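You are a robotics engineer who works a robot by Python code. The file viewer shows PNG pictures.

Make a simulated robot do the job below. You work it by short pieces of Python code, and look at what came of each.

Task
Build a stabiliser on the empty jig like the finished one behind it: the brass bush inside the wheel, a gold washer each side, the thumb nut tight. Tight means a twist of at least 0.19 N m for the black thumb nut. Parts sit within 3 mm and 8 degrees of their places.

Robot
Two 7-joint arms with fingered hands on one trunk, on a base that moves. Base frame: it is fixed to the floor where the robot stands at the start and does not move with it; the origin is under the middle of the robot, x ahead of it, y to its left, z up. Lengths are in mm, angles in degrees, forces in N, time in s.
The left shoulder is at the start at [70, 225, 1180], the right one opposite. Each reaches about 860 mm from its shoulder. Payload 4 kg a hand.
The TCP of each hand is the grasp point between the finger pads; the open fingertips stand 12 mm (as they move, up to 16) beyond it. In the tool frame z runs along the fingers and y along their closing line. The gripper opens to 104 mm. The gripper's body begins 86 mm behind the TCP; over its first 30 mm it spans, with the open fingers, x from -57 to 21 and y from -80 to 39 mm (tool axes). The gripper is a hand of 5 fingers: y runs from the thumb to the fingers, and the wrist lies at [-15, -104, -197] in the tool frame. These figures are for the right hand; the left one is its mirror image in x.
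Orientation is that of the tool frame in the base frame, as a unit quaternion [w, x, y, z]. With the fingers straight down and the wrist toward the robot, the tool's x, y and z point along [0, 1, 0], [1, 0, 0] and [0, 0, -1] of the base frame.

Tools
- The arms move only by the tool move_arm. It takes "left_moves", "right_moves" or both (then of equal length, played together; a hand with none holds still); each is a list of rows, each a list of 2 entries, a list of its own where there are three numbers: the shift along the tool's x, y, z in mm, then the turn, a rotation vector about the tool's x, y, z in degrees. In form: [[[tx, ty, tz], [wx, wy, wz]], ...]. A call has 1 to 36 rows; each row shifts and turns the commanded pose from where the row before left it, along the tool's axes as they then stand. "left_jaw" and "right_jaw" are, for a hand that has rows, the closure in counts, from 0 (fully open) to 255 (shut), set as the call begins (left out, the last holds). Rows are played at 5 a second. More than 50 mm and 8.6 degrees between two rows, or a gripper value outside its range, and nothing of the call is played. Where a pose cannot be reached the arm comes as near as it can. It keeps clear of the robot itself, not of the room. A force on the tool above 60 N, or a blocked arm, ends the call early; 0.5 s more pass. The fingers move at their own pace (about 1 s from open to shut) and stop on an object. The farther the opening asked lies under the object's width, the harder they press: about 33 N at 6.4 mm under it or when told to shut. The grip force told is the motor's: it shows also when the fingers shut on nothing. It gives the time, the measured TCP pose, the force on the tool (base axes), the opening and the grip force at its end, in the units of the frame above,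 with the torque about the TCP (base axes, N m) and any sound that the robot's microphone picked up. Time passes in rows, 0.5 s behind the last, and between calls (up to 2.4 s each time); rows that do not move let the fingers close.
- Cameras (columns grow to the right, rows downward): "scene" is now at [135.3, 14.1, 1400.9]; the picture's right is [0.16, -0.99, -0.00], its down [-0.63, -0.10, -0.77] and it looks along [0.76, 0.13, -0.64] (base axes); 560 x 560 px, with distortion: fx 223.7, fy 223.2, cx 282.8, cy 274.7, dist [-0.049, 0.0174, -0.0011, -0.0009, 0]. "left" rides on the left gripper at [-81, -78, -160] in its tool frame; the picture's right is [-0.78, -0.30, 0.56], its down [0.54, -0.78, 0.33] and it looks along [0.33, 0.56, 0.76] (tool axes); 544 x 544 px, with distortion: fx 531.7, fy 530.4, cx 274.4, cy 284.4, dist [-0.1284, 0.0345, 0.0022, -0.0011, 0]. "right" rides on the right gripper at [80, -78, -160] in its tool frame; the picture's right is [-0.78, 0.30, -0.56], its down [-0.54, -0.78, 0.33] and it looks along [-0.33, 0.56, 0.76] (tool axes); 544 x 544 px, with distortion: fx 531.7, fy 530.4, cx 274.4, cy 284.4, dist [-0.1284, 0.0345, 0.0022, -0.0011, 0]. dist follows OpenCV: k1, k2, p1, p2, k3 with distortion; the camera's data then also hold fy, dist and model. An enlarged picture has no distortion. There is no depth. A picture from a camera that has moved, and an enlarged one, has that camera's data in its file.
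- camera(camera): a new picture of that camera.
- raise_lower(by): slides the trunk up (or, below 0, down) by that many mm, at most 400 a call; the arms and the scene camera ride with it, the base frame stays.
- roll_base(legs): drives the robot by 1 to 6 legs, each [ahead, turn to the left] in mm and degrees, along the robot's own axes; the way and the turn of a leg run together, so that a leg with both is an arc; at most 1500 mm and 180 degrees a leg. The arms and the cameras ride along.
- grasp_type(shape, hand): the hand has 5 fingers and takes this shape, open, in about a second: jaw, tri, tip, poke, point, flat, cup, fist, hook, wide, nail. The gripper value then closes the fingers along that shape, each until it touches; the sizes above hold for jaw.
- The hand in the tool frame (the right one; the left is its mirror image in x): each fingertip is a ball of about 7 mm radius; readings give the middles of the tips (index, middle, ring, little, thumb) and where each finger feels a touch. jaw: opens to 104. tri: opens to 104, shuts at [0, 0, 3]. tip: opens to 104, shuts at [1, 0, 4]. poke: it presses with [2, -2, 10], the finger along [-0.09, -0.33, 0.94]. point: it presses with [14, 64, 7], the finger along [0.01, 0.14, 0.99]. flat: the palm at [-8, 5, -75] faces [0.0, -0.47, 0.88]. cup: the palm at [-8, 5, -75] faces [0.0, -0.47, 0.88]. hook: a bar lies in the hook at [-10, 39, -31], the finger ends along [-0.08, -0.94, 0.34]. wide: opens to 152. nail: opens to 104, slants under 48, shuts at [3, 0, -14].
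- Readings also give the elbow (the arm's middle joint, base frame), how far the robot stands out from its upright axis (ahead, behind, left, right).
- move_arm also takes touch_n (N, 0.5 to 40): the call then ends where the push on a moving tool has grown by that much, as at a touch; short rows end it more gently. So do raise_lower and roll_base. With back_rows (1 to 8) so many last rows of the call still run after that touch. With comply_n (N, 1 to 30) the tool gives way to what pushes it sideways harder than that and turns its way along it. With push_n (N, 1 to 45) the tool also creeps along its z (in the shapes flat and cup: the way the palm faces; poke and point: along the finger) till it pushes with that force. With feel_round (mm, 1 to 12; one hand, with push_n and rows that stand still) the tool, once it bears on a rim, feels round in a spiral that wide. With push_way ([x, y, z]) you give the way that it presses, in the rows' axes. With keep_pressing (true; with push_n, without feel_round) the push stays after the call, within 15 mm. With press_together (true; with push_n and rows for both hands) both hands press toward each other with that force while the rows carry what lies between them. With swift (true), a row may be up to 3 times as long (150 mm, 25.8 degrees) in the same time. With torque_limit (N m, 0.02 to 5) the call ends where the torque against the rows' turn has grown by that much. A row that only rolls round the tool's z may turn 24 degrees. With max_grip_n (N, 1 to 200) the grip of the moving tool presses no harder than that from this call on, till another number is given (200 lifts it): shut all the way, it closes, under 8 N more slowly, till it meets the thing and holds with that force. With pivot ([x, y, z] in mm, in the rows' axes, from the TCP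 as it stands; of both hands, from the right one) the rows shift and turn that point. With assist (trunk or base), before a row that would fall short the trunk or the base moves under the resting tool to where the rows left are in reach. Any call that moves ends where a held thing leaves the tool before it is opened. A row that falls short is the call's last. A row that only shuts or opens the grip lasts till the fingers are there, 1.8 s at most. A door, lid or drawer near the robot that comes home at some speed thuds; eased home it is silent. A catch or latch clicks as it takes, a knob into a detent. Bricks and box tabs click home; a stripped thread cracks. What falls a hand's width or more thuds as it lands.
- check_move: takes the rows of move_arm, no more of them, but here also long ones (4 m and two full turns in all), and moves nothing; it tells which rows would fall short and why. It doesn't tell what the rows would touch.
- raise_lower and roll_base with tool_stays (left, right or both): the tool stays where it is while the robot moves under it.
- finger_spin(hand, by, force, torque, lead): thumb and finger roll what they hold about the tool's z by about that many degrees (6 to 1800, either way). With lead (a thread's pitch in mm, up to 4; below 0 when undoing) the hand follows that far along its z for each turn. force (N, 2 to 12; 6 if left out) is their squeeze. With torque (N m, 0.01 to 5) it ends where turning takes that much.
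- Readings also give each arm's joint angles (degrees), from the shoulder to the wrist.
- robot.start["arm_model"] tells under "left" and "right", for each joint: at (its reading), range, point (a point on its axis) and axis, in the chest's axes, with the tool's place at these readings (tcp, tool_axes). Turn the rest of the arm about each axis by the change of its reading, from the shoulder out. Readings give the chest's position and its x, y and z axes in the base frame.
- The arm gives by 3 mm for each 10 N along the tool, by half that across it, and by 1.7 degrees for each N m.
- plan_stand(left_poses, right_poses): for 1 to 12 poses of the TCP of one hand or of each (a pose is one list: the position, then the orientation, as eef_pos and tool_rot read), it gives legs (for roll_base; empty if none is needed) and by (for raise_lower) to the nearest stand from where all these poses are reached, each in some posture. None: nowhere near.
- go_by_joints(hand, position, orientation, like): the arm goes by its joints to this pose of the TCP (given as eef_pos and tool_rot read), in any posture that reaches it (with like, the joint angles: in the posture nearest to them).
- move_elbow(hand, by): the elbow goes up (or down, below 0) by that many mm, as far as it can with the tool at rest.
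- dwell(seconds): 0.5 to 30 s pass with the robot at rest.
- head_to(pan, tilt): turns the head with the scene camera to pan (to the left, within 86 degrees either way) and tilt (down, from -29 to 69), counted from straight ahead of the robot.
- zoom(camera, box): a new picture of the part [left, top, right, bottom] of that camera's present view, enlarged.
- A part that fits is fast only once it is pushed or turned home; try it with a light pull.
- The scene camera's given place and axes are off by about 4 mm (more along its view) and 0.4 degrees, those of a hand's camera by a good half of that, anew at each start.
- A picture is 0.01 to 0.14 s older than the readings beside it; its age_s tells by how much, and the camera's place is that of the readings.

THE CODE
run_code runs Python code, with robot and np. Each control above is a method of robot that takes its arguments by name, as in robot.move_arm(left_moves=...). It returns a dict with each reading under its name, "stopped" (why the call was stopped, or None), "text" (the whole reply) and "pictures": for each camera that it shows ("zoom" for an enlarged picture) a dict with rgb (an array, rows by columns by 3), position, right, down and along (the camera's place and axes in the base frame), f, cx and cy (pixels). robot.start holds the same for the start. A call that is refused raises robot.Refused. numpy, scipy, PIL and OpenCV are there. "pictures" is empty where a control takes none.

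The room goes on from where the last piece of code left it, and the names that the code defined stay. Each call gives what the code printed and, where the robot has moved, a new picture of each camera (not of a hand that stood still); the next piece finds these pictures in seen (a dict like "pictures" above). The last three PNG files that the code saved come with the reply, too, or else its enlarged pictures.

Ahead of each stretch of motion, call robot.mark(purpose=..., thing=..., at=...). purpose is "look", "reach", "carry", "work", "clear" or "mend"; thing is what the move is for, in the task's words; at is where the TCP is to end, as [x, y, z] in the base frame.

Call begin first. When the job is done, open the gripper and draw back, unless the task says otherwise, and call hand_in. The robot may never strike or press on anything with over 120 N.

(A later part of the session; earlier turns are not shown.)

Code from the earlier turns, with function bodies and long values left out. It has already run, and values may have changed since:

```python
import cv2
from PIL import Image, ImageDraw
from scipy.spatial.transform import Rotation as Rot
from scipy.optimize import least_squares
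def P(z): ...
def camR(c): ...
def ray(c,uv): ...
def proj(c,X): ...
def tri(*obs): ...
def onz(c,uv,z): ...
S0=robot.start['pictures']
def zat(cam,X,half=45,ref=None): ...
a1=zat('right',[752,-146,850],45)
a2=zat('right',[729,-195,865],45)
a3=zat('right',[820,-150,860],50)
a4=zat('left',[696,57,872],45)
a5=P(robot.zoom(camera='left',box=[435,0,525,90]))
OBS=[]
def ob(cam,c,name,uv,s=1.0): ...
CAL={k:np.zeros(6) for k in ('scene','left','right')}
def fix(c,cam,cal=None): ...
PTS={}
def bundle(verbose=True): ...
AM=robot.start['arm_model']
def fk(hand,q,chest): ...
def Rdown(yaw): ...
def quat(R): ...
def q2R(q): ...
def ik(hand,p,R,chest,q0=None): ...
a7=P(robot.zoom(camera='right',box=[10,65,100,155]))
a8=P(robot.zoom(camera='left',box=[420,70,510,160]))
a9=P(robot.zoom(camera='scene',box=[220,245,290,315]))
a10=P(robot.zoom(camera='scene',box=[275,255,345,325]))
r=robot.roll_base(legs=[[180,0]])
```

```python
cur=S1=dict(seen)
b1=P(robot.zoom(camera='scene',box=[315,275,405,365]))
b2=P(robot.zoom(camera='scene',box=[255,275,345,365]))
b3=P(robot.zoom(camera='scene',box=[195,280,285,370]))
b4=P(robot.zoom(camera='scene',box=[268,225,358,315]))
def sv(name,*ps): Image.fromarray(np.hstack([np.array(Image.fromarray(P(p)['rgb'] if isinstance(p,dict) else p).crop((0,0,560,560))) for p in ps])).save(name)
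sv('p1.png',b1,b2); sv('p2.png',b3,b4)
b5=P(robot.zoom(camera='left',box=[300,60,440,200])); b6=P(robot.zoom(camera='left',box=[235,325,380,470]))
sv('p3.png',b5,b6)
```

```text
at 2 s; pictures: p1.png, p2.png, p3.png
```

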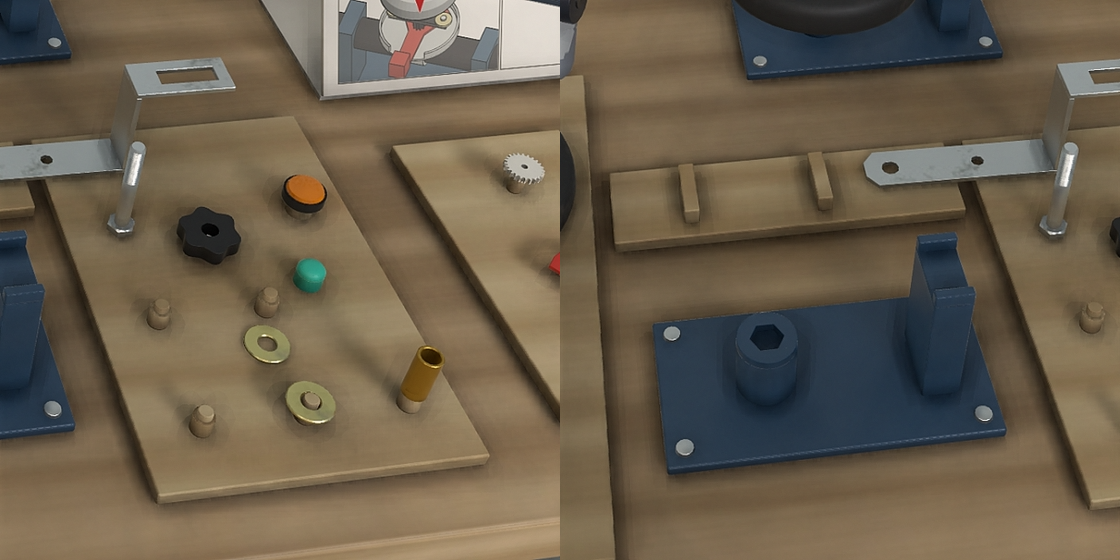

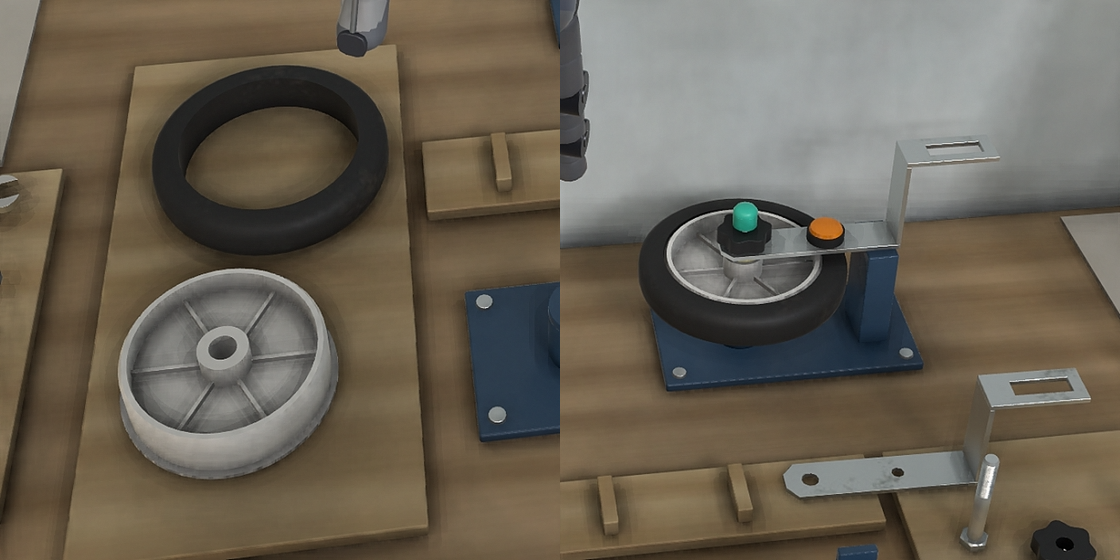

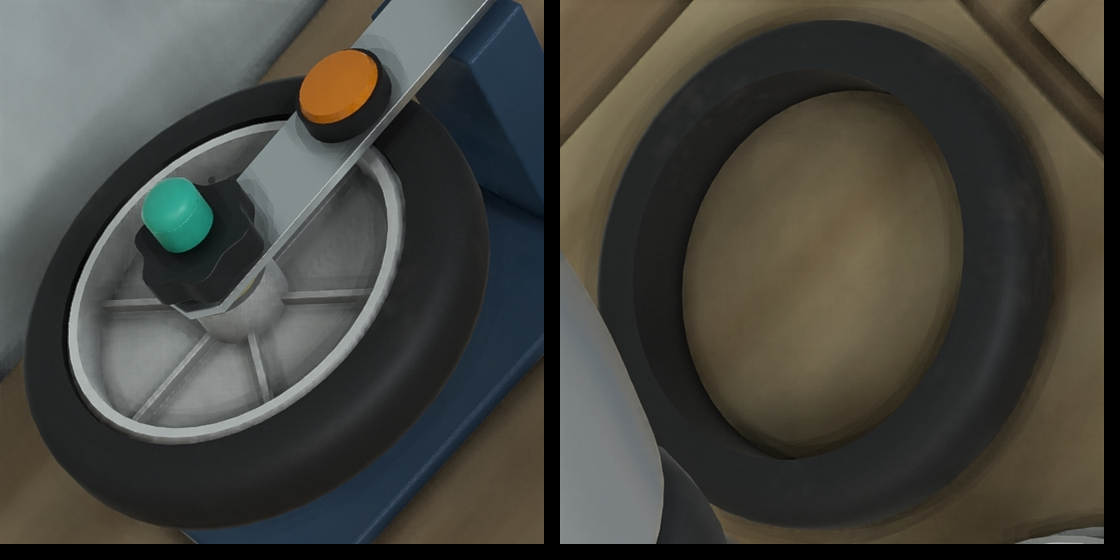

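```python
b7=P(robot.zoom(camera='left',box=[454,150,544,240])); b8=P(robot.zoom(camera='left',box=[444,360,544,465]))
b9=P(robot.zoom(camera='left',box=[365,90,495,220])); b10=P(robot.zoom(camera='left',box=[330,464,410,544]))
b11=P(robot.zoom(camera='right',box=[0,220,120,345])); b12=P(robot.zoom(camera='right',box=[0,385,90,475]))
sv('p1.png',b7,b8); sv('p2.png',b9,b10); sv('p3.png',b11,b12)
```

```text
at 2 s; pictures: p1.png, p2.png, p3.png
```

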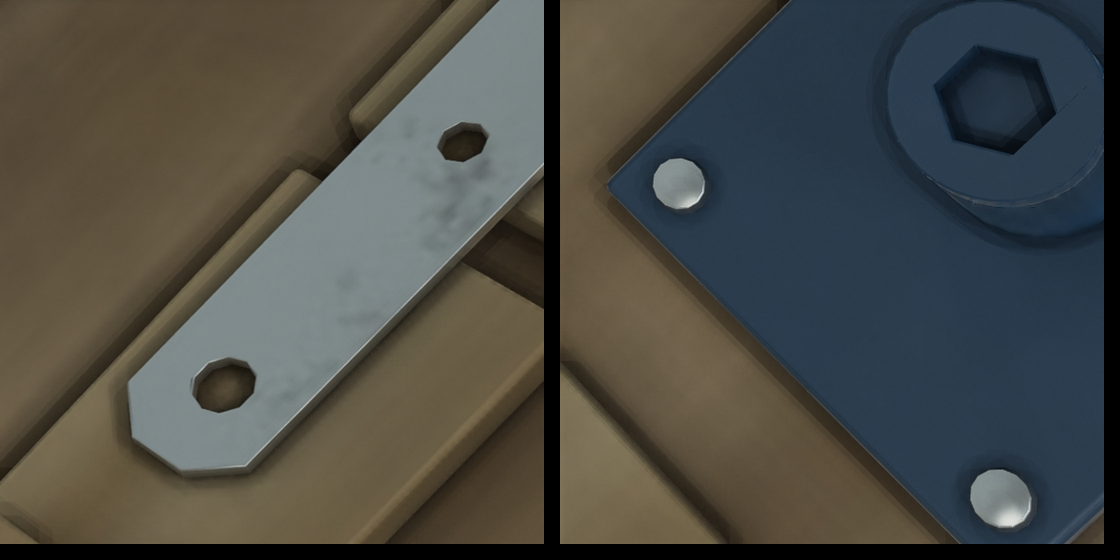

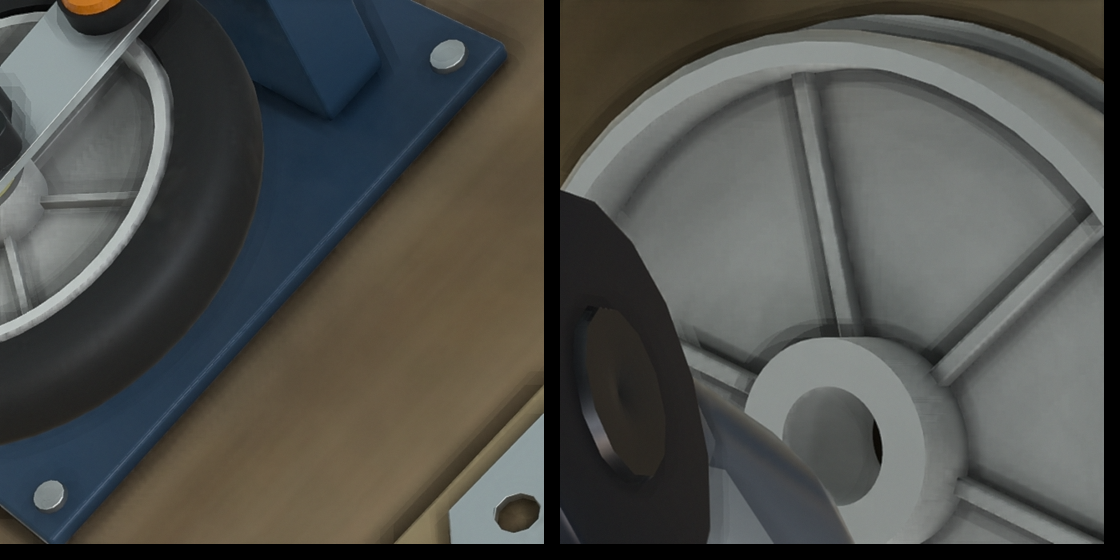

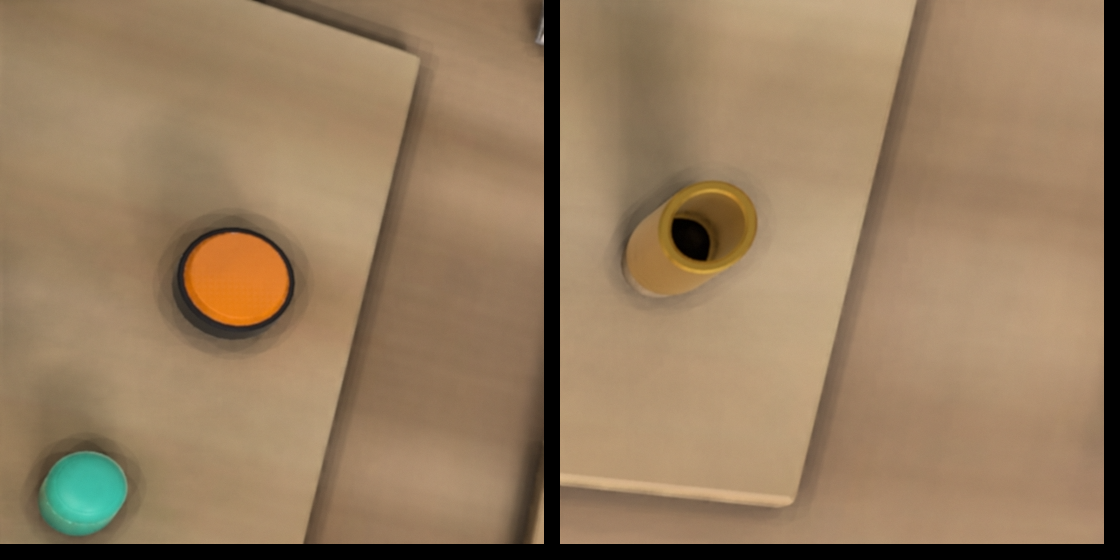

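```python
N0=len(OBS)
for n,uv in dict(bolt=(137,146),nut=(210,229.5),peg1=(161.5,304),brs=(47,159.5),wflat=(267,343),wpegtop=(312,398),peg2=(269,292),peg3=(205.5,411.5),bush=(430,356),refl=(305,188),jriv3=(53,408),trayNE=(292,117)).items(): ob('scene',b1,n,uv,1.5 if n in('bolt','refl','trayNE') else 1)
for n,uv in dict(brb=(330,167.5),sock=(207,337),jriv1=(111.5,333),jriv2=(124.5,447),mriv1=(199.5,61),mriv2=(426,41.5)).items(): ob('scene',b2,n,uv)
ob('scene',b3,'hub',(222,347))
ob('left',b7,'brb',(223.5,384.5));ob('left',b7,'brs',(463,142));ob('left',b8,'sock',(435,99));ob('left',b8,'jriv1',(119,183));ob('left',b8,'jriv2',(441,498))
ob('left',b9,'mriv1',(49,494.5));ob('left',b9,'mriv2',(448,54));ob('left',b10,'hub',(273,446),1.5)
ob('right',b11,'refl',(238,276),1.5);ob('right',b11,'trayNE',(420,58),1.5);ob('right',b12,'bush',(148.5,227))
BASE0=np.zeros(3); EPO={}
def ekey(cam,c): return (cam,)+tuple(np.round(c['position'],1))+tuple(np.round(c['along'],3))
PRE={ekey(k,v) for k,v in S0.items()}
def fix(c,cam,cal=None,base=None,ep=None):
    c=dict(P(c)); k=ekey(cam,c); x=(CAL[cam] if cal is None else cal); R=camR(c)
    x=x+(EPO.get(k,np.zeros(6)) if ep is None else ep)
    p=np.array(c['position'])+R.T@x[:3]
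    R2=Rot.from_rotvec(np.radians(x[3:])).as_matrix()@R
    if k in PRE:
        b=BASE0 if base is None else base; Rz=Rot.from_rotvec([0,0,np.radians(b[2])]).as_matrix()
        p=Rz@p+[b[0],b[1],0]; R2=R2@Rz.T
    c['position']=p; c['right'],c['down'],c['along']=R2; return c
def bundle(verbose=True,esig=(.25,.04),show=None):
    global BASE0
    names=sorted({o[3] for o in OBS}); names=[n for n in names if len({ekey(o[0],o[1]) for o in OBS if o[3]==n})>1]
    obs=[o for o in OBS if o[3] in names]
    X0=[tri(*[(fix(o[1],o[0]),o[2]) for o in obs if o[3]==n])[0] for n in names]
    cams=['scene','left','right']; sig={'scene':[2.5,2.5,4,.3,.3,.3],'left':[1.6,1.6,2.4,.2,.2,.2],'right':[1.6,1.6,2.4,.2,.2,.2]}
    eps=sorted({ekey(o[0],o[1]) for o in obs}); ne=len(eps); o0=21+6*ne
    groups={}
    for j,o in enumerate(obs): groups.setdefault(id(o[1]),[]).append(j)
    G=[(obs[js[0]][0],obs[js[0]][1],eps.index(ekey(obs[js[0]][0],obs[js[0]][1])),js,[names.index(obs[j][3]) for j in js],np.array([obs[j][2] for j in js]),np.array([obs[j][4] for j in js])[:,None]) for js in groups.values()]
    def res(x):
        cal={c:x[6*i:6*i+6] for i,c in enumerate(cams)}; E=x[21:o0].reshape(-1,6); X=x[o0:].reshape(-1,3); r=np.zeros((len(obs),2))
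        for cam,c,e,js,ni,uv,s in G: r[js]=(np.atleast_2d(proj(fix(c,cam,cal[cam],x[18:21],E[e]),X[ni]))-uv)/s
        return np.concatenate([r.ravel()]+[cal[c]/sig[c] for c in cams]+[x[18:21]/[3,3,.3],(E/np.repeat(esig,3)).ravel()])
    s=least_squares(res,np.concatenate([CAL[c] for c in cams]+[BASE0]+[EPO.get(e,np.zeros(6)) for e in eps]+X0),loss='soft_l1',f_scale=2.,max_nfev=25,x_scale='jac')
    cov=np.linalg.inv(s.jac.T@s.jac); sd=np.sqrt(np.diag(cov))
    for i,c in enumerate(cams):
        CAL[c]=s.x[6*i:6*i+6]
        if verbose: print(c,CAL[c],'+-',sd[6*i:6*i+6])
    BASE0=s.x[18:21]
    for i,e in enumerate(eps): EPO[e]=s.x[21+6*i:27+6*i]
    if verbose: print('base',BASE0,sd[18:21],'cost',round(s.cost,1),'epoch rms',np.sqrt((s.x[21:o0].reshape(-1,6)**2).mean(0)))
    r=res(s.x)[:2*len(obs)].reshape(-1,2)
    for i,n in enumerate(names):
        PTS[n]=s.x[o0+3*i:o0+3+3*i]
        if verbose and (show is None or n in show): print(n,PTS[n],'+-',sd[o0+3*i:o0+3+3*i].round(1),' '.join(o[0][0]+'%.1f'%(np.linalg.norm(r[j])*o[4]) for j,o in enumerate(obs) if o[3]==n))
bundle()
```

```text
scene [ 1.41 -0.95 -3.11 -0.22 -0.1   0.21] +- [1.73 1.7  2.61 0.14 0.15 0.16]
left [-0.42  0.29  0.65 -0.01  0.01  0.09] +- [1.3  1.27 1.72 0.13 0.15 0.14]
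right [-0.28  0.21  0.82  0.24  0.14 -0.08] +- [1.44 1.31 1.81 0.17 0.17 0.14]
base [1.4  0.   0.02] [1.59 0.88 0.06] cost 15.8 epoch rms [0.05 0.06 0.03 0.02 0.01 0.01]
bolt [804.18 -77.   921.45] +- [2.5 1.5 3.9] l1.1 s1.7 r0.4 s1.2
brb [833.71   8.73 861.42] +- [2.9 1.7 4.6] r0.3 l0.3 s0.4 s0.3 l0.1
brs [846.39 -37.64 861.85] +- [2.9 1.6 4.6] r0.3 l0.4 s0.8 r0.1 s0.8 l0.2
bush [ 717.91 -207.03  897.4 ] +- [2.  2.  4.2] r0.2 s0.6 s0.5 r0.2
hub [646.86 210.08 885.28] +- [1.8 2.7 4.1] l0.3 s0.8 s0.4 s0.1 l0.0
jriv1 [709.98 104.33 858.61] +- [2.  2.1 4.4] l0.4 s0.3 s0.5 s0.3 l0.0
jriv2 [650.46  86.51 858.37] +- [1.8 1.9 4.4] l0.7 s1.2 s0.5 s0.3 l0.3
jriv3 [690.42 -45.06 858.19] +- [2.3 1.6 4.7] l0.3 s0.8 s0.1 s0.5
mriv1 [911.07  91.39 857.6 ] +- [3.7 2.1 4.8] l0.5 s0.5 s0.5 l0.1
mriv2 [950.98 -40.43 857.36] +- [4.  1.8 4.9] l0.5 s0.4 s0.5 l0.2
nut [ 800.86 -120.92  871.46] +- [2.6 1.7 4.5] r0.9 l0.8 s0.6 r0.3 s0.4
peg1 [747.09 -94.45 872.21] +- [2.3 1.6 4.4] r0.3 l0.5 s0.1 s1.2
peg2 [ 762.81 -146.87  872.69] +- [2.4 1.8 4.5] r0.6 s0.6 s1.3
peg3 [ 689.5  -111.62  872.77] +- [2.  1.6 4.3] r0.6 s0.5 s0.2
refl [ 832.46 -170.77  877.52] +- [2.9 1.9 4.6] r0.9 s0.5 s0.3 r0.6
sock [692.04  55.98 890.04] +- [1.9 1.7 4.1] l0.6 s0.7 s0.8 s0.3 l0.3
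trayNE [ 906.87 -176.51  858.94] +- [3.7 2.1 5. ] r0.6 s0.6 s0.9 r0.3
wflat [ 741.23 -145.73  862.03] +- [2.3 1.8 4.6] r0.5 s0.7 s0.7
wpegtop [ 703.59 -159.41  873.63] +- [2.  1.8 4.4] r0.1 s0.7 s1.0
at 2 s; pictures: none, as the robot has not moved
```

```python
def hexang(c,cam,uvs,z,ctr=None):
    X=np.array([onz(fix(c,cam),uv,z) for uv in uvs]); m=X.mean(0) if ctr is None else ctr
    d=X[:,:2]-m[:2]; a=np.degrees(np.arctan2(d[:,1],d[:,0])); print(m.round(1),np.linalg.norm(d,axis=1),(a%60).round(1)); return X
hexang(b8,'left',[(416,44),(475,57),(496,113),(454,154),(393,141),(374,86)],890)
hexang(a4,'left',[(244,202),(292,203),(304,244),(265,287),(217,284),(205,243)],890)
def edges(c,cam,uvs,z):
    X=np.array([onz(fix(c,cam),uv,z) for uv in uvs]); d=np.diff(X[:,:2],axis=0); print(X.round(1),np.linalg.norm(d,axis=1),(np.degrees(np.arctan2(d[:,1],d[:,0]))%60).round(1))
edges(a5,'left',[(271,336),(283,363),(325,358),(355,324),(341,299)],865.5)
edges(a5,'left',[(275,352),(288,379),(330,373),(359,342)],860)
edges(a7,'right',[(189,343),(199,372),(246,387),(278,369)],860)
def circ(c,cam,uvs,z):
    X=np.array([onz(fix(c,cam),uv,z) for uv in uvs])[:,:2]
    s=least_squares(lambda p:np.linalg.norm(X-p[:2],axis=1)-p[2],list(X.mean(0))+[5]); print('ctr',s.x[:2],'dia',round(2*s.x[2],2),'rms',s.fun.std().round(2)); return s.x
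print('washer');circ(a1,'right',[(196,270),(250,223),(332,293),(278,342),(215,315),(312,245)],862); circ(a1,'right',[(236,277),(260,254),(294,284),(269,307)],862)
print('bush');circ(a2,'right',[(350,277),(380,247),(423,287),(391,316)],897.4); circ(a2,'right',[(358,278),(381,255),(414,286),(390,309)],897.4)
print('wheel rim');circ(b3,'scene',[(118,368),(240,268),(331,336),(205,437),(150,300),(300,398)],883); circ(b3,'scene',[(208,349),(224,335),(236,346),(220,359)],885);circ(b3,'scene',[(197,351),(226,326),(248,344),(219,368)],885)
print('tyre inner top');circ(b6,'left',[(73,280),(250,70),(402,250),(222,459),(130,140),(370,370)],880)
print('tyre inner bottom');circ(b6,'left',[(122,290),(300,90),(180,150),(160,400),(230,456)],860)
print('tyre outer');circ(b6,'left',[(38,280),(270,19),(497,255),(260,528),(120,90),(430,440)],870)
print('nut');circ(a3,'right',[(57,139),(132,142),(198,210),(170,272),(95,274),(27,205)],871.5)
print('refl');circ(b11,'right',[(182,272),(232,227),(294,280),(242,331)],876)
print('cap');circ(b11,'right',[(44,490),(87,451),(127,488),(83,526)],866)
print('brb');circ(b7,'left',[(190,387),(228,357),(257,381),(220,412)],861.5);circ(b7,'left',[(437,145),(466,122),(489,138),(459,162)],861.5)
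print('bolt top');circ(a7,'right',[(286,131),(304,116),(329,137),(310,153)],921.5)
```

```text
[692.1  56.1 890. ] [7.96 7.95 7.84 7.86 8.06 7.85] [45.7 48.6 47.3 47.  48.2 48.1]
[692.1  56.  890. ] [7.65 7.95 7.71 7.81 7.9  7.82] [44.6 46.7 49.1 44.7 46.6 48.5]
[[808.8 -71.6 865.5]
 [801.7 -69.9 865.5]
 [796.7 -75.1 865.5]
 [798.9 -82.2 865.5]
 [805.8 -83.5 865.5]] [7.22 7.28 7.42 6.94] [46.7 46.  47.6 49.3]
[[810.2 -71.7 860. ]
 [803.  -70.1 860. ]
 [798.1 -75.5 860. ]
 [799.9 -82.2 860. ]] [7.38 7.28 6.94] [47.8 48.  45.4]
[[801.5 -71.7 860. ]
 [797.6 -75.9 860. ]
 [800.6 -83.  860. ]
 [807.9 -84.9 860. ]] [5.77 7.74 7.5 ] [46.8 53.3 45. ]
washer
ctr [ 741.2  -146.01] dia 21.73 rms 0.16
ctr [ 741.37 -145.86] dia 9.41 rms 0.11
bush
ctr [ 717.93 -207.12] dia 11.49 rms 0.0
ctr [ 717.79 -207.08] dia 8.9 rms 0.04
wheel rim
ctr [648.53 209.8 ] dia 91.34 rms 1.17
ctr [647.16 210.17] dia 12.44 rms 0.07
ctr [647.29 209.97] dia 22.19 rms 0.09
tyre inner top
ctr [774.68 231.47] dia 92.3 rms 0.64
tyre inner bottom
ctr [774.87 230.22] dia 91.24 rms 0.62
tyre outer
ctr [775.83 231.4 ] dia 127.2 rms 1.39
nut
ctr [ 800.4  -120.72] dia 31.65 rms 0.2
refl
ctr [ 832.62 -171.07] dia 21.43 rms 0.24
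cap
ctr [ 784.75 -169.56] dia 14.51 rms 0.1
brb
ctr [833.68   8.77] dia 9.39 rms 0.11
ctr [846.64 -37.68] dia 6.84 rms 0.08
bolt top
ctr [804.04 -77.16] dia 6.79 rms 0.09
at 2 s; pictures: none, as the robot has not moved
```

```python
from scipy.interpolate import CubicSpline, PchipInterpolator
from scipy.spatial.transform import Slerp
ST=r
def pose(hand,s=None):
    s=s or ST; return np.array(s[hand+'_eef_pos'],float), q2R(s[hand+'_tool_rot'])
def yawof(R): return np.degrees(np.arctan2(R[1,1],R[0,1]))
def show(s,hands=('left','right'),more=False):
    print('t',s['t'],'stopped',s['stopped'])
    for h in hands:
        p,R=pose(h,s); print(h,p,'yaw %.2f'%yawof(R),'zaxis',np.degrees(R[:2,2]),'F',s[h+'_force'],'T',s[h+'_ft_torque'],'w',s[h+'_grip_width'],'gf',s[h+'_grip_force'])
        if more: print('  tips',s[h+'_fingertips'],'q',s[h+'_joint angles'],'elbow',s[h+'_elbow'])
    known=('t:','left_eef','left_tool','left_force','left_ft','left_grip','left_shape','left_fingertips','left_joint','left_elbow','right_eef','right_tool','right_force','right_ft','right_grip','right_shape','right_fingertips','right_joint','right_elbow','trunk','robot x','stands','chest','head pan')
    for l in s['text'].split('\n'):
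        if l.strip() and not l.startswith(known): print('  >',l)
robot.mark(purpose='reach',thing='bolt',at=[804,-77,965])
ST=robot.grasp_type(shape='tip',hand='right'); show(ST,('right',),True)
robot.mark(purpose='reach',thing='tyre',at=[660,265,1000])
ST=robot.grasp_type(shape='wide',hand='left'); show(ST,('left',),True)
```

```text
t 2.8 stopped None
right [ 720.2 -249.2 1162.3] yaw -0.24 zaxis [0. 0.] F [-0.2, -0.2, 0.7] T [0.02, -0.04, 0.03] w 103.3 gf 0.0
  tips [[0.8, 59.1, 3.8], [-9.1, -3.0, -43.0], [-25.6, -8.6, -49.9], [-36.6, -9.0, -54.9], [0.1, -58.5, 2.0]] q [82.2, 47.8, -45.1, 107.1, -115.4, 105.4, -135.7] elbow [478.7, -460.9, 1158.6]
t 3.7 stopped None
left [ 671.8  116.9 1122.7] yaw -0.32 zaxis [ 0.16 -0.  ] F [-0.5, 0.2, 0.1] T [0.01, 0.02, 0.01] w 149.3 gf 0.1
  tips [[-6.3, 81.8, -13.0], [10.4, 82.2, -11.8], [28.0, 79.8, -12.8], [45.4, 74.0, -34.1], [-0.3, -82.9, -13.7]] q [90.6, 38.0, -63.0, 118.8, 66.1, -105.0, 70.9] elbow [519.4, 413.0, 1191.5]
at 4 s; pictures: scene, left
```

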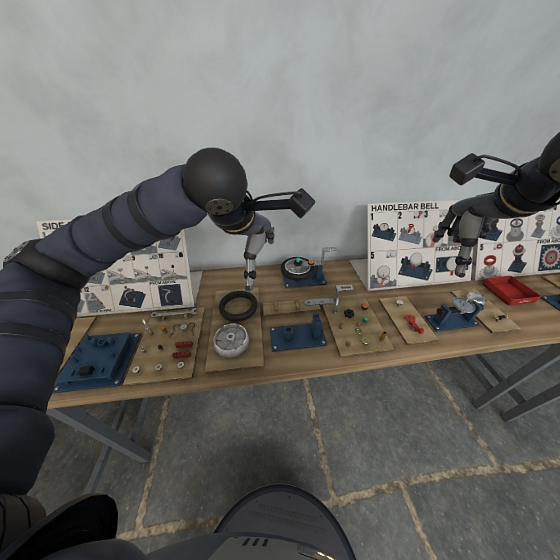

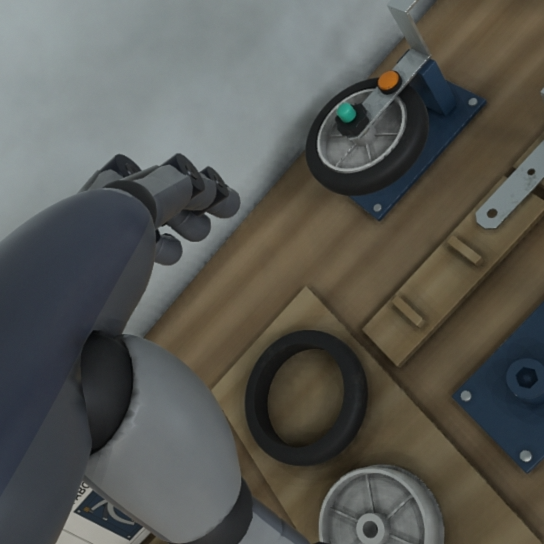

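```python
cur=S2=dict(seen); S2['right']=robot.camera(camera='right')['pictures']['right']
for k in ('scene','left','right'): print(k,S1[k]['position'],S2[k]['position'],np.degrees(Rot.from_matrix(camR(S2[k]).T@camR(S1[k])).as_rotvec()))
c7=P(robot.zoom(camera='left',box=[454,150,544,240])); c8=P(robot.zoom(camera='left',box=[444,360,544,465]))
c11=P(robot.zoom(camera='right',box=[0,220,120,345])); c1=P(robot.zoom(camera='scene',box=[315,275,405,365]))
def gray(p): return cv2.cvtColor(P(p)['rgb'],cv2.COLOR_RGB2GRAY).astype(np.float32)
for a,b,cam,n in ((b7,c7,'left','brb'),(b8,c8,'left','sock'),(b11,c11,'right','refl'),(b1,c1,'scene','nut')):
    print(cam,'measured shift',cv2.phaseCorrelate(gray(a),gray(b))[0],'predicted',proj(b,PTS[n])-proj(a,PTS[n]))
r1=robot.camera(camera='right'); print(r1['text']); print(r1['pictures']['right']['position'])
sv('p1.png',S2['right'])
```

```text
scene [ 314.8   13.2 1400.6] [ 312.7   13.3 1400.9] [-0.   -0.09  0.  ]
left [ 596.9   38.4 1281.5] [ 594.    37.1 1281.9] [ 0.03 -0.11  0.03]
right [ 644.2 -170.1 1320.8] [ 642.2 -169.8 1321.1] [ 0.01 -0.07  0.  ]
left measured shift (-0.9634149987581964, -2.897105627856547) predicted [-11.58  -3.34]
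left measured shift (-1.3311394856293646, -5.497651481139144) predicted [-15.01  -9.03]
right measured shift (0.6985620316415293, -1.1828623611679632) predicted [ 5.19 -3.84]
scene measured shift (-0.07197080715388893, -0.08938103488247862) predicted [-0.31 -0.44]
taken
[ 642.2 -169.8 1321.1]
at 4 s; pictures: p1.png
```

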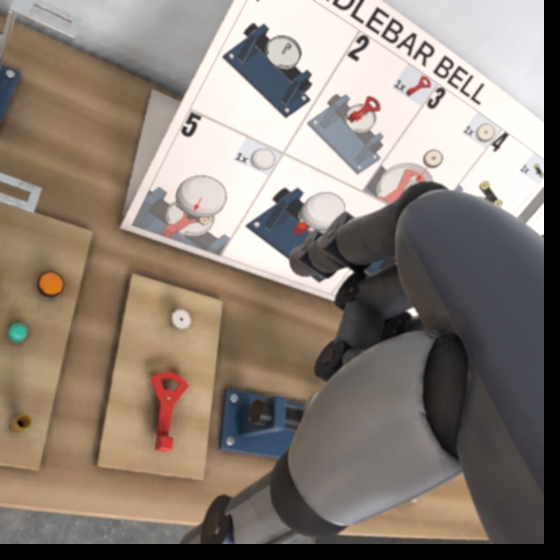

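```python
CMD={h:pose(h) for h in ('left','right')}
CMD['right']=(np.array([721.0,-249.3,1161.5]),Rdown(-0.25)); CMD['left']=(np.array([672.0,117.0,1122.5]),Rdown(-0.3))
CAMT={'left':(np.array([-81,-78,-160.]),np.array([[-0.7764,-0.2974,0.5557],[0.5349,-0.7772,0.3313],[0.3334,0.5544,0.7626]])),
      'right':(np.array([80,-78,-160.]),np.array([[-0.777,0.2957,-0.5557],[-0.5339,-0.7771,0.333],[-0.3334,0.5555,0.7617]]))}
def vcam(hand,p,R):
    t,Rc=CAMT[hand]; c=dict(S0[hand]); c['position']=p+R@t; c['right'],c['down'],c['along']=Rc@R.T; return c
def dense(start,wps,n=400):
    ps=[start[0]]+[np.array(w[0],float) for w in wps]; Rs=[start[1]]+[w[1] for w in wps]
    d=[max(np.linalg.norm(ps[i+1]-ps[i]),5*np.degrees(Rot.from_matrix(Rs[i].T@Rs[i+1]).magnitude()),1e-3) for i in range(len(wps))]
    s=np.concatenate([[0],np.cumsum(d)]); f=PchipInterpolator(s,np.array(ps)) if len(s)>2 else (lambda u:ps[0]+np.outer(u/s[-1],ps[1]-ps[0]))
    sl=Slerp(s,Rot.from_matrix(Rs)); return s[-1],f,sl
def sample(start,wps,N):
    L,f,sl=dense(start,wps); t=np.arange(1,N+1)/N
    u=np.clip(L*(0.35*t+0.65*(3*t*t-2*t**3)),0,L); return list(zip(f(u),sl(u).as_matrix()))
def torows(start,seq):
    rows=[];p,R=start
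    for p2,R2 in seq:
        rows.append([(R.T@(p2-p)).round(3).tolist(),np.degrees(Rot.from_matrix(R.T@R2).as_rotvec()).round(4).tolist()]); p,R=p2,R2
    return rows
def plan(step=42,n=None,**hw):
    N=n or 1
    while True:
        rows={h:torows(CMD[h],sample(CMD[h],w,N)) for h,w in hw.items()}
        if all(np.linalg.norm(a)<=step and np.linalg.norm(b)<=8.2 for rr in rows.values() for a,b in rr): return rows
        N+=1
def go(left=None,right=None,step=42,n=None,still=0,check=False,quiet=False,**kw):
    global ST,cur
    hw={h:w for h,w in (('left',left),('right',right)) if w is not None}
    rows=plan(step=step,n=n,**hw)
    args={h+'_moves':rr+[[[0,0,0],[0,0,0]]]*still for h,rr in rows.items()}
    if check: print(len(list(args.values())[0]),'rows',robot.check_move(**args)['text']); return
    ST=robot.move_arm(**args,**kw)
    for h,w in hw.items():
        CMD[h]=(np.array(w[-1][0],float),w[-1][1]) if not ST['stopped'] and not kw.get('push_n') else pose(h)
    cur=dict(cur); cur.update(ST['pictures'])
    if not quiet: show(ST,tuple(hw))
    return ST
def jaw(w,full=104): return int(round(255*(1-w/full)))
LOBS=(np.array([655,255,1010.]),Rdown(-85))
vc=vcam('left',*LOBS); print(vc['position'])
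print(proj(vc,[[692,56,890],[692,56,945],[692,56,1000],[804,-77,921],[741,-146,862],[718,-207,890],[832,-171,877],[712,-14,925]]))
print(ik('left',LOBS[0],LOBS[1],np.array([178,0,1180.])))
go(left=[LOBS],right=[([795,-110,1020],Rdown(13)),([804,-77,952],Rdown(17))],check=True)
```

```text
[ 567.51  325.64 1170.  ]
[[267.05 191.59]
 [221.52 154.77]
 [165.1  109.57]
 [122.8  138.4 ]
 [202.66  90.69]
 [193.44  28.88]
 [130.02 118.07]
 [203.19 122.14]]
(array([ 73.8 ,  65.03, -64.45, 101.65, 113.74, -77.8 , -50.45]), np.float64(0.00015911039730999964), array([ 399.69,  516.53, 1144.94]))
14 rows every row is in reach
left fingertips at the last pose, as now bent (base frame): [[656.0, 174.0, 1023.0], [673.0, 175.0, 1022.0], [690.0, 179.0, 1024.0], [707.0, 185.0, 1044.0], [648.0, 339.0, 1023.0]]
right fingertips at the last pose, as now bent (base frame): [[859.0, -60.0, 950.0], [804.0, -87.0, 999.0], [805.0, -103.0, 1007.0], [806.0, -115.0, 1014.0], [747.0, -95.0, 950.0]]
at 4 s; pictures: scene
```

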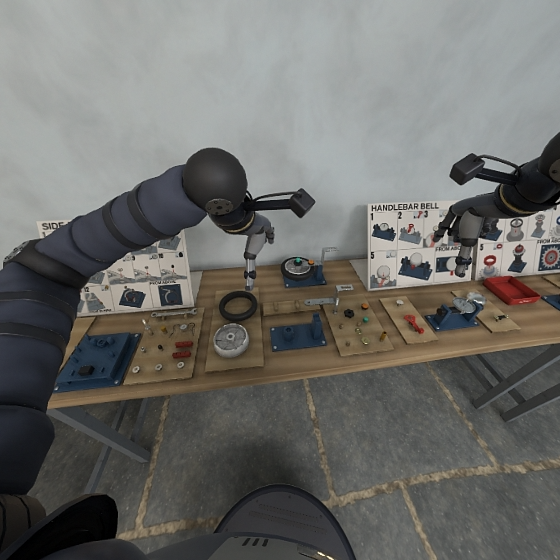

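```python
def tilt(R,az,deg):
    ax=np.array([np.sin(np.radians(az)),-np.cos(np.radians(az)),0]); return Rot.from_rotvec(ax*np.radians(deg)).as_matrix()@R
for p,y,az,t in (([660,235,1030],-75,-44,12),([660,235,1030],-80,-49,15),([670,225,1025],-80,-55,15),([670,225,1025],-75,-60,15)):
    R=tilt(Rdown(y),az,t); vc=vcam('left',np.array(p,float),R); d=np.array([692,56,945])-vc['position']
    print(vc['position'],np.linalg.norm(d).round(),np.degrees(np.arctan2(d[1],d[0])).round(),np.degrees(np.arcsin(d[2]/np.linalg.norm(d))).round())
    print(proj(vc,[[692,56,890],[692,56,945],[692,56,1000],[804,-77,921],[741,-146,862],[718,-207,890],[832,-171,877],[712,-14,925]]).round().tolist())
    print(ik('left',np.array(p,float),R,np.array([178,0,1180.])))
```

```text
[ 539.35  310.84 1163.93] 369.0 -59.0 -36.0
[[375.0, 224.0], [330.0, 186.0], [275.0, 140.0], [246.0, 154.0], [330.0, 110.0], [328.0, 47.0], [259.0, 131.0], [320.0, 147.0]]
(array([ 53.72,  67.26, -40.75, 110.37, 107.93, -68.01, -41.94]), np.float64(7.833096009721399e-05), array([ 369.28,  524.32, 1109.76]))
[ 541.95  326.21 1156.45] 374.0 -61.0 -34.0
[[371.0, 244.0], [324.0, 207.0], [267.0, 164.0], [242.0, 187.0], [322.0, 141.0], [316.0, 82.0], [254.0, 167.0], [313.0, 174.0]]
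(array([ 49.  ,  65.48, -35.17, 108.41, 110.81, -70.28, -49.35]), np.float64(0.00010017354126673874), array([ 369.77,  520.48, 1095.77]))
[ 554.98  318.74 1152.39] 362.0 -62.0 -35.0
[[378.0, 250.0], [331.0, 211.0], [275.0, 164.0], [244.0, 190.0], [327.0, 146.0], [321.0, 86.0], [256.0, 170.0], [319.0, 177.0]]
(array([ 50.83,  62.81, -37.44, 105.99, 110.35, -70.51, -49.01]), np.float64(0.00010787631388131262), array([ 383.12,  512.99, 1090.38]))
[ 552.51  312.4  1154.62] 359.0 -61.0 -36.0
[[391.0, 248.0], [347.0, 206.0], [294.0, 155.0], [262.0, 175.0], [348.0, 136.0], [348.0, 74.0], [275.0, 155.0], [338.0, 169.0]]
(array([ 48.44,  63.07, -35.09, 107.1 , 108.69, -68.95, -43.51]), np.float64(9.440071999249948e-05), array([ 378.16,  514.02, 1086.44]))
at 4 s; pictures: none, as the robot has not moved
```

```python
LOBS=(np.array([662,243,1022.]),tilt(Rdown(-82),-55,15))
robot.mark(purpose='reach',thing='bolt',at=[804,-77,952])
go(left=[LOBS],right=[([795,-110,1020],Rdown(13)),([804,-77,952],Rdown(17))],right_jaw=jaw(30)); show(ST,more=True)
```

```text
t 7.0 stopped None
left [ 660.4  244.  1021.5] yaw -82.97 zaxis [  8.59 -12.39] F [-0.4, 0.2, -0.6] T [0.05, -0.01, -0.03] w 152.0 gf 0.1
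right [805.6 -77.4 952. ] yaw 16.83 zaxis [-0.14 -0.18] F [-0.2, 0.5, 1.1] T [-0.04, -0.02, -0.01] w 28.7 gf 0.1
  > left joints allow a turn about the tool's z of: [140.0, -190.0]
  > right joints allow a turn about the tool's z of: [130.0, -20.0]
t 7.0 stopped None
left [ 660.4  244.  1021.5] yaw -82.97 zaxis [  8.59 -12.39] F [-0.4, 0.2, -0.6] T [0.05, -0.01, -0.03] w 152.0 gf 0.1
  tips [[-5.7, 81.7, -14.9], [10.9, 83.2, -12.4], [28.4, 83.7, -18.0], [45.2, 76.5, -35.4], [0.1, -84.1, -15.2]] q [59.3, 70.2, -50.2, 105.4, 119.6, -66.3, -57.2] elbow [364.3, 531.5, 1122.6]
right [805.6 -77.4 952. ] yaw 16.83 zaxis [-0.14 -0.18] F [-0.2, 0.5, 1.1] T [-0.04, -0.02, -0.01] w 28.7 gf 0.1
  tips [[0.3, 20.5, 3.5], [-9.1, -3.7, -46.8], [-24.7, -7.0, -55.0], [-36.3, -8.0, -62.3], [0.4, -24.0, 2.8]] q [69.4, 27.9, -65.5, 91.5, -132.0, 75.9, -139.7] elbow [529.8, -366.8, 1079.9]
  > left joints allow a turn about the tool's z of: [140.0, -190.0]
  > right joints allow a turn about the tool's z of: [130.0, -20.0]
at 7 s; pictures: scene, right, left
```

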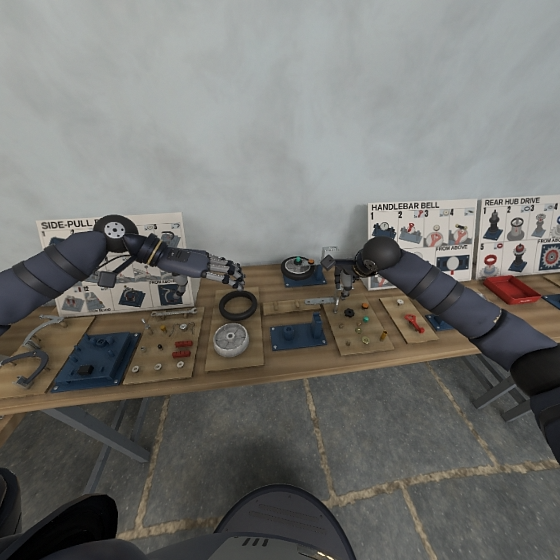

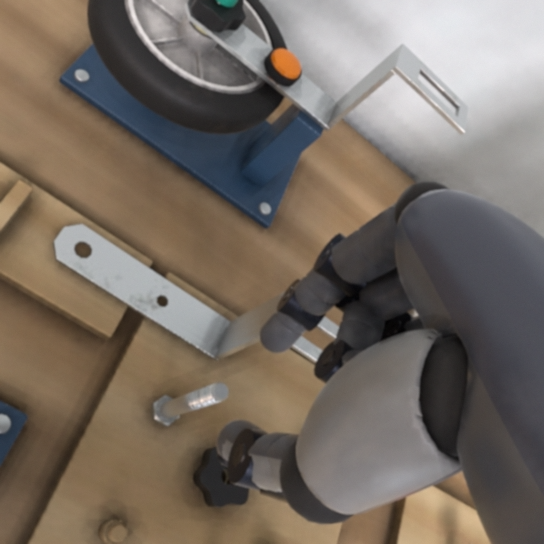

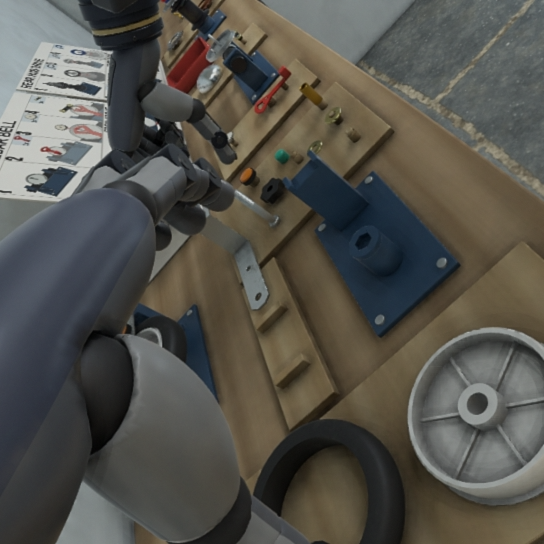

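```python
from scipy.ndimage import map_coordinates, gaussian_filter
def zat(cam,X,half=45):
    c=cur[cam]; u,v=proj(fix(c,cam),X); W=c['rgb'].shape[1]
    u=int(round(np.clip(u,half,W-half))); v=int(round(np.clip(v,half,W-half)))
    return P(robot.zoom(camera=cam,box=[u-half,v-half,u+half,v+half]))
def rect(c,cam,X,hw,n=280):
    g=np.linspace(hw,-hw,n); xx,yy=np.meshgrid(X[0]+g,X[1]+g,indexing='ij')
    uv=proj(fix(c,cam),np.stack([xx.ravel(),yy.ravel(),np.full(n*n,X[2])],1)).astype(np.float32)
    return cv2.remap(P(c)['rgb'],uv[:,0].reshape(n,n),uv[:,1].reshape(n,n),cv2.INTER_CUBIC)
def fitc(c,cam,X,rad,search=2.5,dr=0.3,arc=None,sign=0):
    """best horizontal circle near X; gives centre (on plane z), radius, picture"""
    X=np.array(X,float); hw=rad+search+2; n=280; im=rect(c,cam,X,hw,n); k=(n-1)/(2*hw)
    f=gaussian_filter(im.astype(float),(max(1.,.12*k),max(1.,.12*k),0)); gi,gj=np.gradient(f,axis=(0,1))
    th=np.radians(np.arange(0,360,4.) if arc is None else np.concatenate([np.arange(a,b,3.) for a,b in arc])); ci,si=np.cos(th),np.sin(th)
    def score(q,order=1):
        i=(hw-(q[0]+q[2]*ci))*k; j=(hw-(q[1]+q[2]*si))*k
        g=np.stack([-(map_coordinates(gi[...,ch],[i,j],order=order)*ci+map_coordinates(gj[...,ch],[i,j],order=order)*si) for ch in range(3)])
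        m=np.linalg.norm(g,axis=0) if sign==0 else np.maximum(sign*g.sum(0),0)
        return np.sqrt(m+1e-6).mean()
    gs=np.arange(-search,search+.01,max(.25,search/10)); best=max(((score((a,b,rr),0),a,b,rr) for a in gs for b in gs for rr in (rad-dr,rad,rad+dr)))
    from scipy.optimize import minimize
    q=minimize(lambda q:-score(q)+10*max(0,abs(q[2]-rad)-dr-.1)**2,best[1:],method='Nelder-Mead',options=dict(xatol=.005,fatol=1e-5,initial_simplex=np.array(best[1:])+np.vstack([np.zeros(3),.15*np.eye(3)]))).x
    im=np.clip(im*(200./max(np.percentile(im,98),60)),0,255).astype(np.uint8)
    for t in th[::2]: cv2.circle(im,(int(round((hw-q[1]-q[2]*np.sin(t))*k)),int(round((hw-q[0]-q[2]*np.cos(t))*k))),1,(255,0,0),-1)
    return X+[q[0],q[1],0],q[2],im
def mosaic(name,ims,cols=4):
    ims=list(ims)+[np.zeros_like(ims[0])]*((-len(ims))%cols)
    Image.fromarray(np.vstack([np.hstack(ims[i:i+cols]) for i in range(0,len(ims),cols)])).save(name)
RAD=dict(bolt=3.3,nut=4.0,peg1=3.5,peg2=3.5,peg3=3.5,brs=3.4,brb=4.7,wflat=4.7,wpegtop=3.5,bush=5.7,hub=6.2,sock=14.5,jriv1=4,jriv2=4,jriv3=4,mriv1=4,mriv2=4,refl=9.3)
PEND=[]
def measure(lst,name='p1.png',search=3,cols=4):
    PEND.clear(); ims=[]
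    for cam,n in lst:
        c=zat(cam,PTS[n]); X,rad,im=fitc(c,cam,PTS[n],RAD[n],search)
        cv2.putText(im,'%d %s %s'%(len(ims),cam[0],n),(3,16),0,.55,(255,255,0),2); ims.append(im)
        PEND.append((cam,c,n,proj(fix(c,cam),X))); print(len(ims)-1,cam,n,(X-PTS[n])[:2],'r %.2f'%rad)
    mosaic(name,ims,cols)
def accept(skip=(),s=1.):
    for i,(cam,c,n,uv) in enumerate(PEND):
        if i not in skip: ob(cam,c,n,uv,s*(1.5 if cam!='scene' else 1))
    PEND.clear()
S3=dict(cur)
measure([('right',n) for n in ('bolt','brb','brs','mriv1','mriv2','peg1','jriv3')]+[('left',n) for n in ('hub','sock','jriv1','jriv2','jriv3','brb','brs','wflat','bush')],search=4)
```

```text
0 right bolt [4. 4.] r 3.60
1 right brb [4. 4.] r 5.00
2 right brs [4. 4.] r 3.70
3 right mriv1 [-0.44  1.39] r 4.03
4 right mriv2 [4. 4.] r 4.30
5 right peg1 [4. 4.] r 3.80
6 right jriv3 [4. 4.] r 4.30
7 left hub [4. 4.] r 6.50
8 left sock [4. 4.] r 14.80
9 left jriv1 [4. 4.] r 4.30
10 left jriv2 [4. 4.] r 4.30
11 left jriv3 [4. 4.] r 4.30
12 left brb [4. 4.] r 5.00
13 left brs [4. 4.] r 3.70
14 left wflat [4. 4.] r 5.00
15 left bush [4. 4.] r 6.00
at 7 s; pictures: p1.png
```

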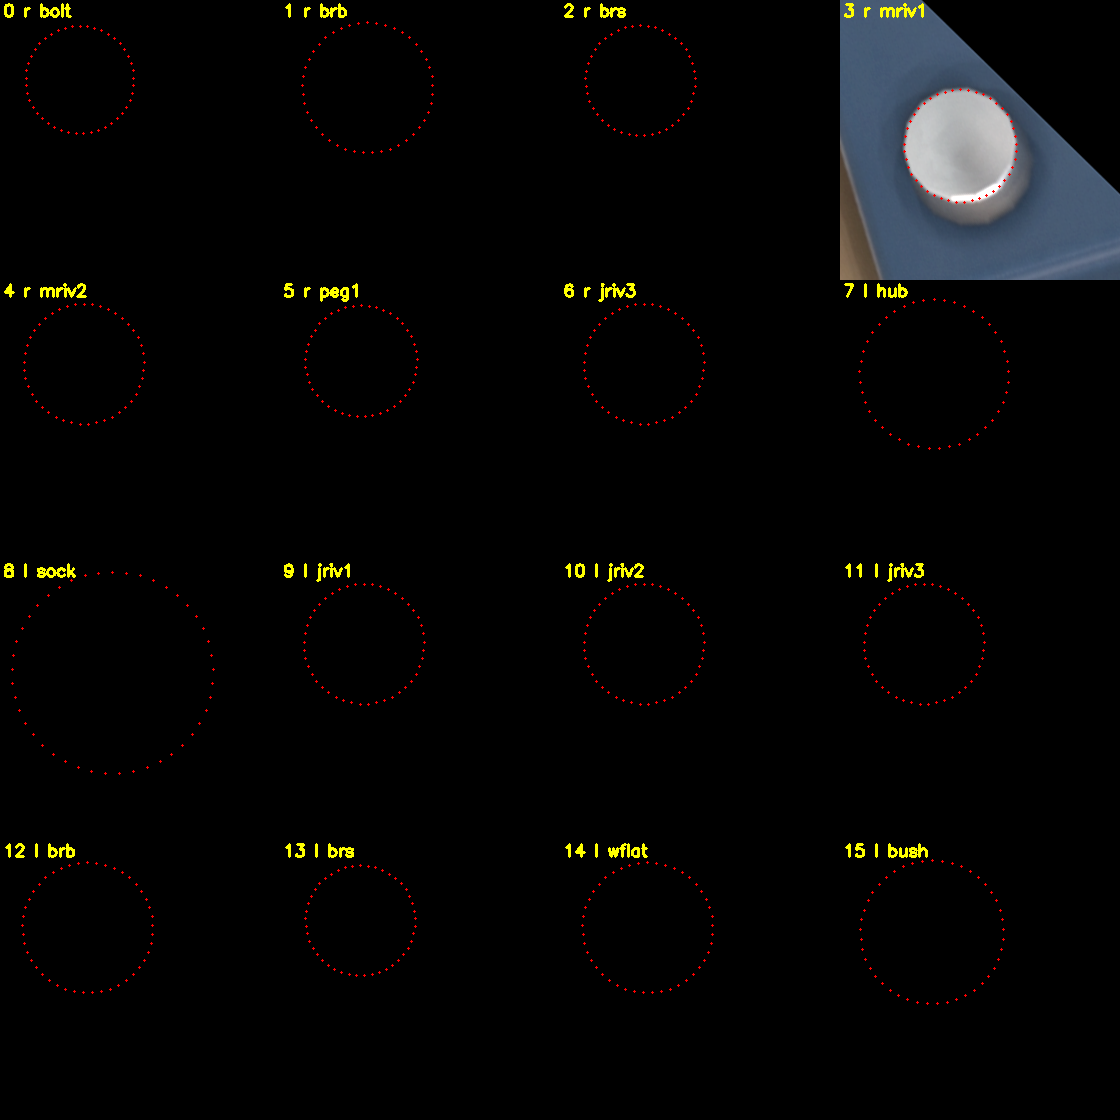

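```python
def upd():
    global cur
    cur={k:robot.camera(camera=k)['pictures'][k] for k in ('scene','left','right')}; return cur
S3=upd()
measure([('right',n) for n in ('bolt','brb','brs','mriv1','mriv2','peg1','jriv3')]+[('left',n) for n in ('hub','sock','jriv1','jriv2','jriv3','brb','brs','wflat','bush')],search=4)
```

```text
0 right bolt [-0.41  1.59] r 3.18
1 right brb [-0.97  1.37] r 4.48
2 right brs [-0.82  1.45] r 3.25
3 right mriv1 [-0.44  1.4 ] r 4.02
4 right mriv2 [-0.16  1.3 ] r 4.05
5 right peg1 [-0.36  1.78] r 3.81
6 right jriv3 [4. 4.] r 4.30
7 left hub [-0.93  3.66] r 6.29
8 left sock [-0.66  3.48] r 14.16
9 left jriv1 [-0.85  3.69] r 3.99
10 left jriv2 [-0.83  3.22] r 3.97
11 left jriv3 [-1.   3.1] r 4.02
12 left brb [-0.67  3.66] r 4.44
13 left brs [-0.7   4.35] r 3.19
14 left wflat [-0.61  4.3 ] r 4.39
15 left bush [-0.49  5.33] r 5.20
at 7 s; pictures: p1.png
```

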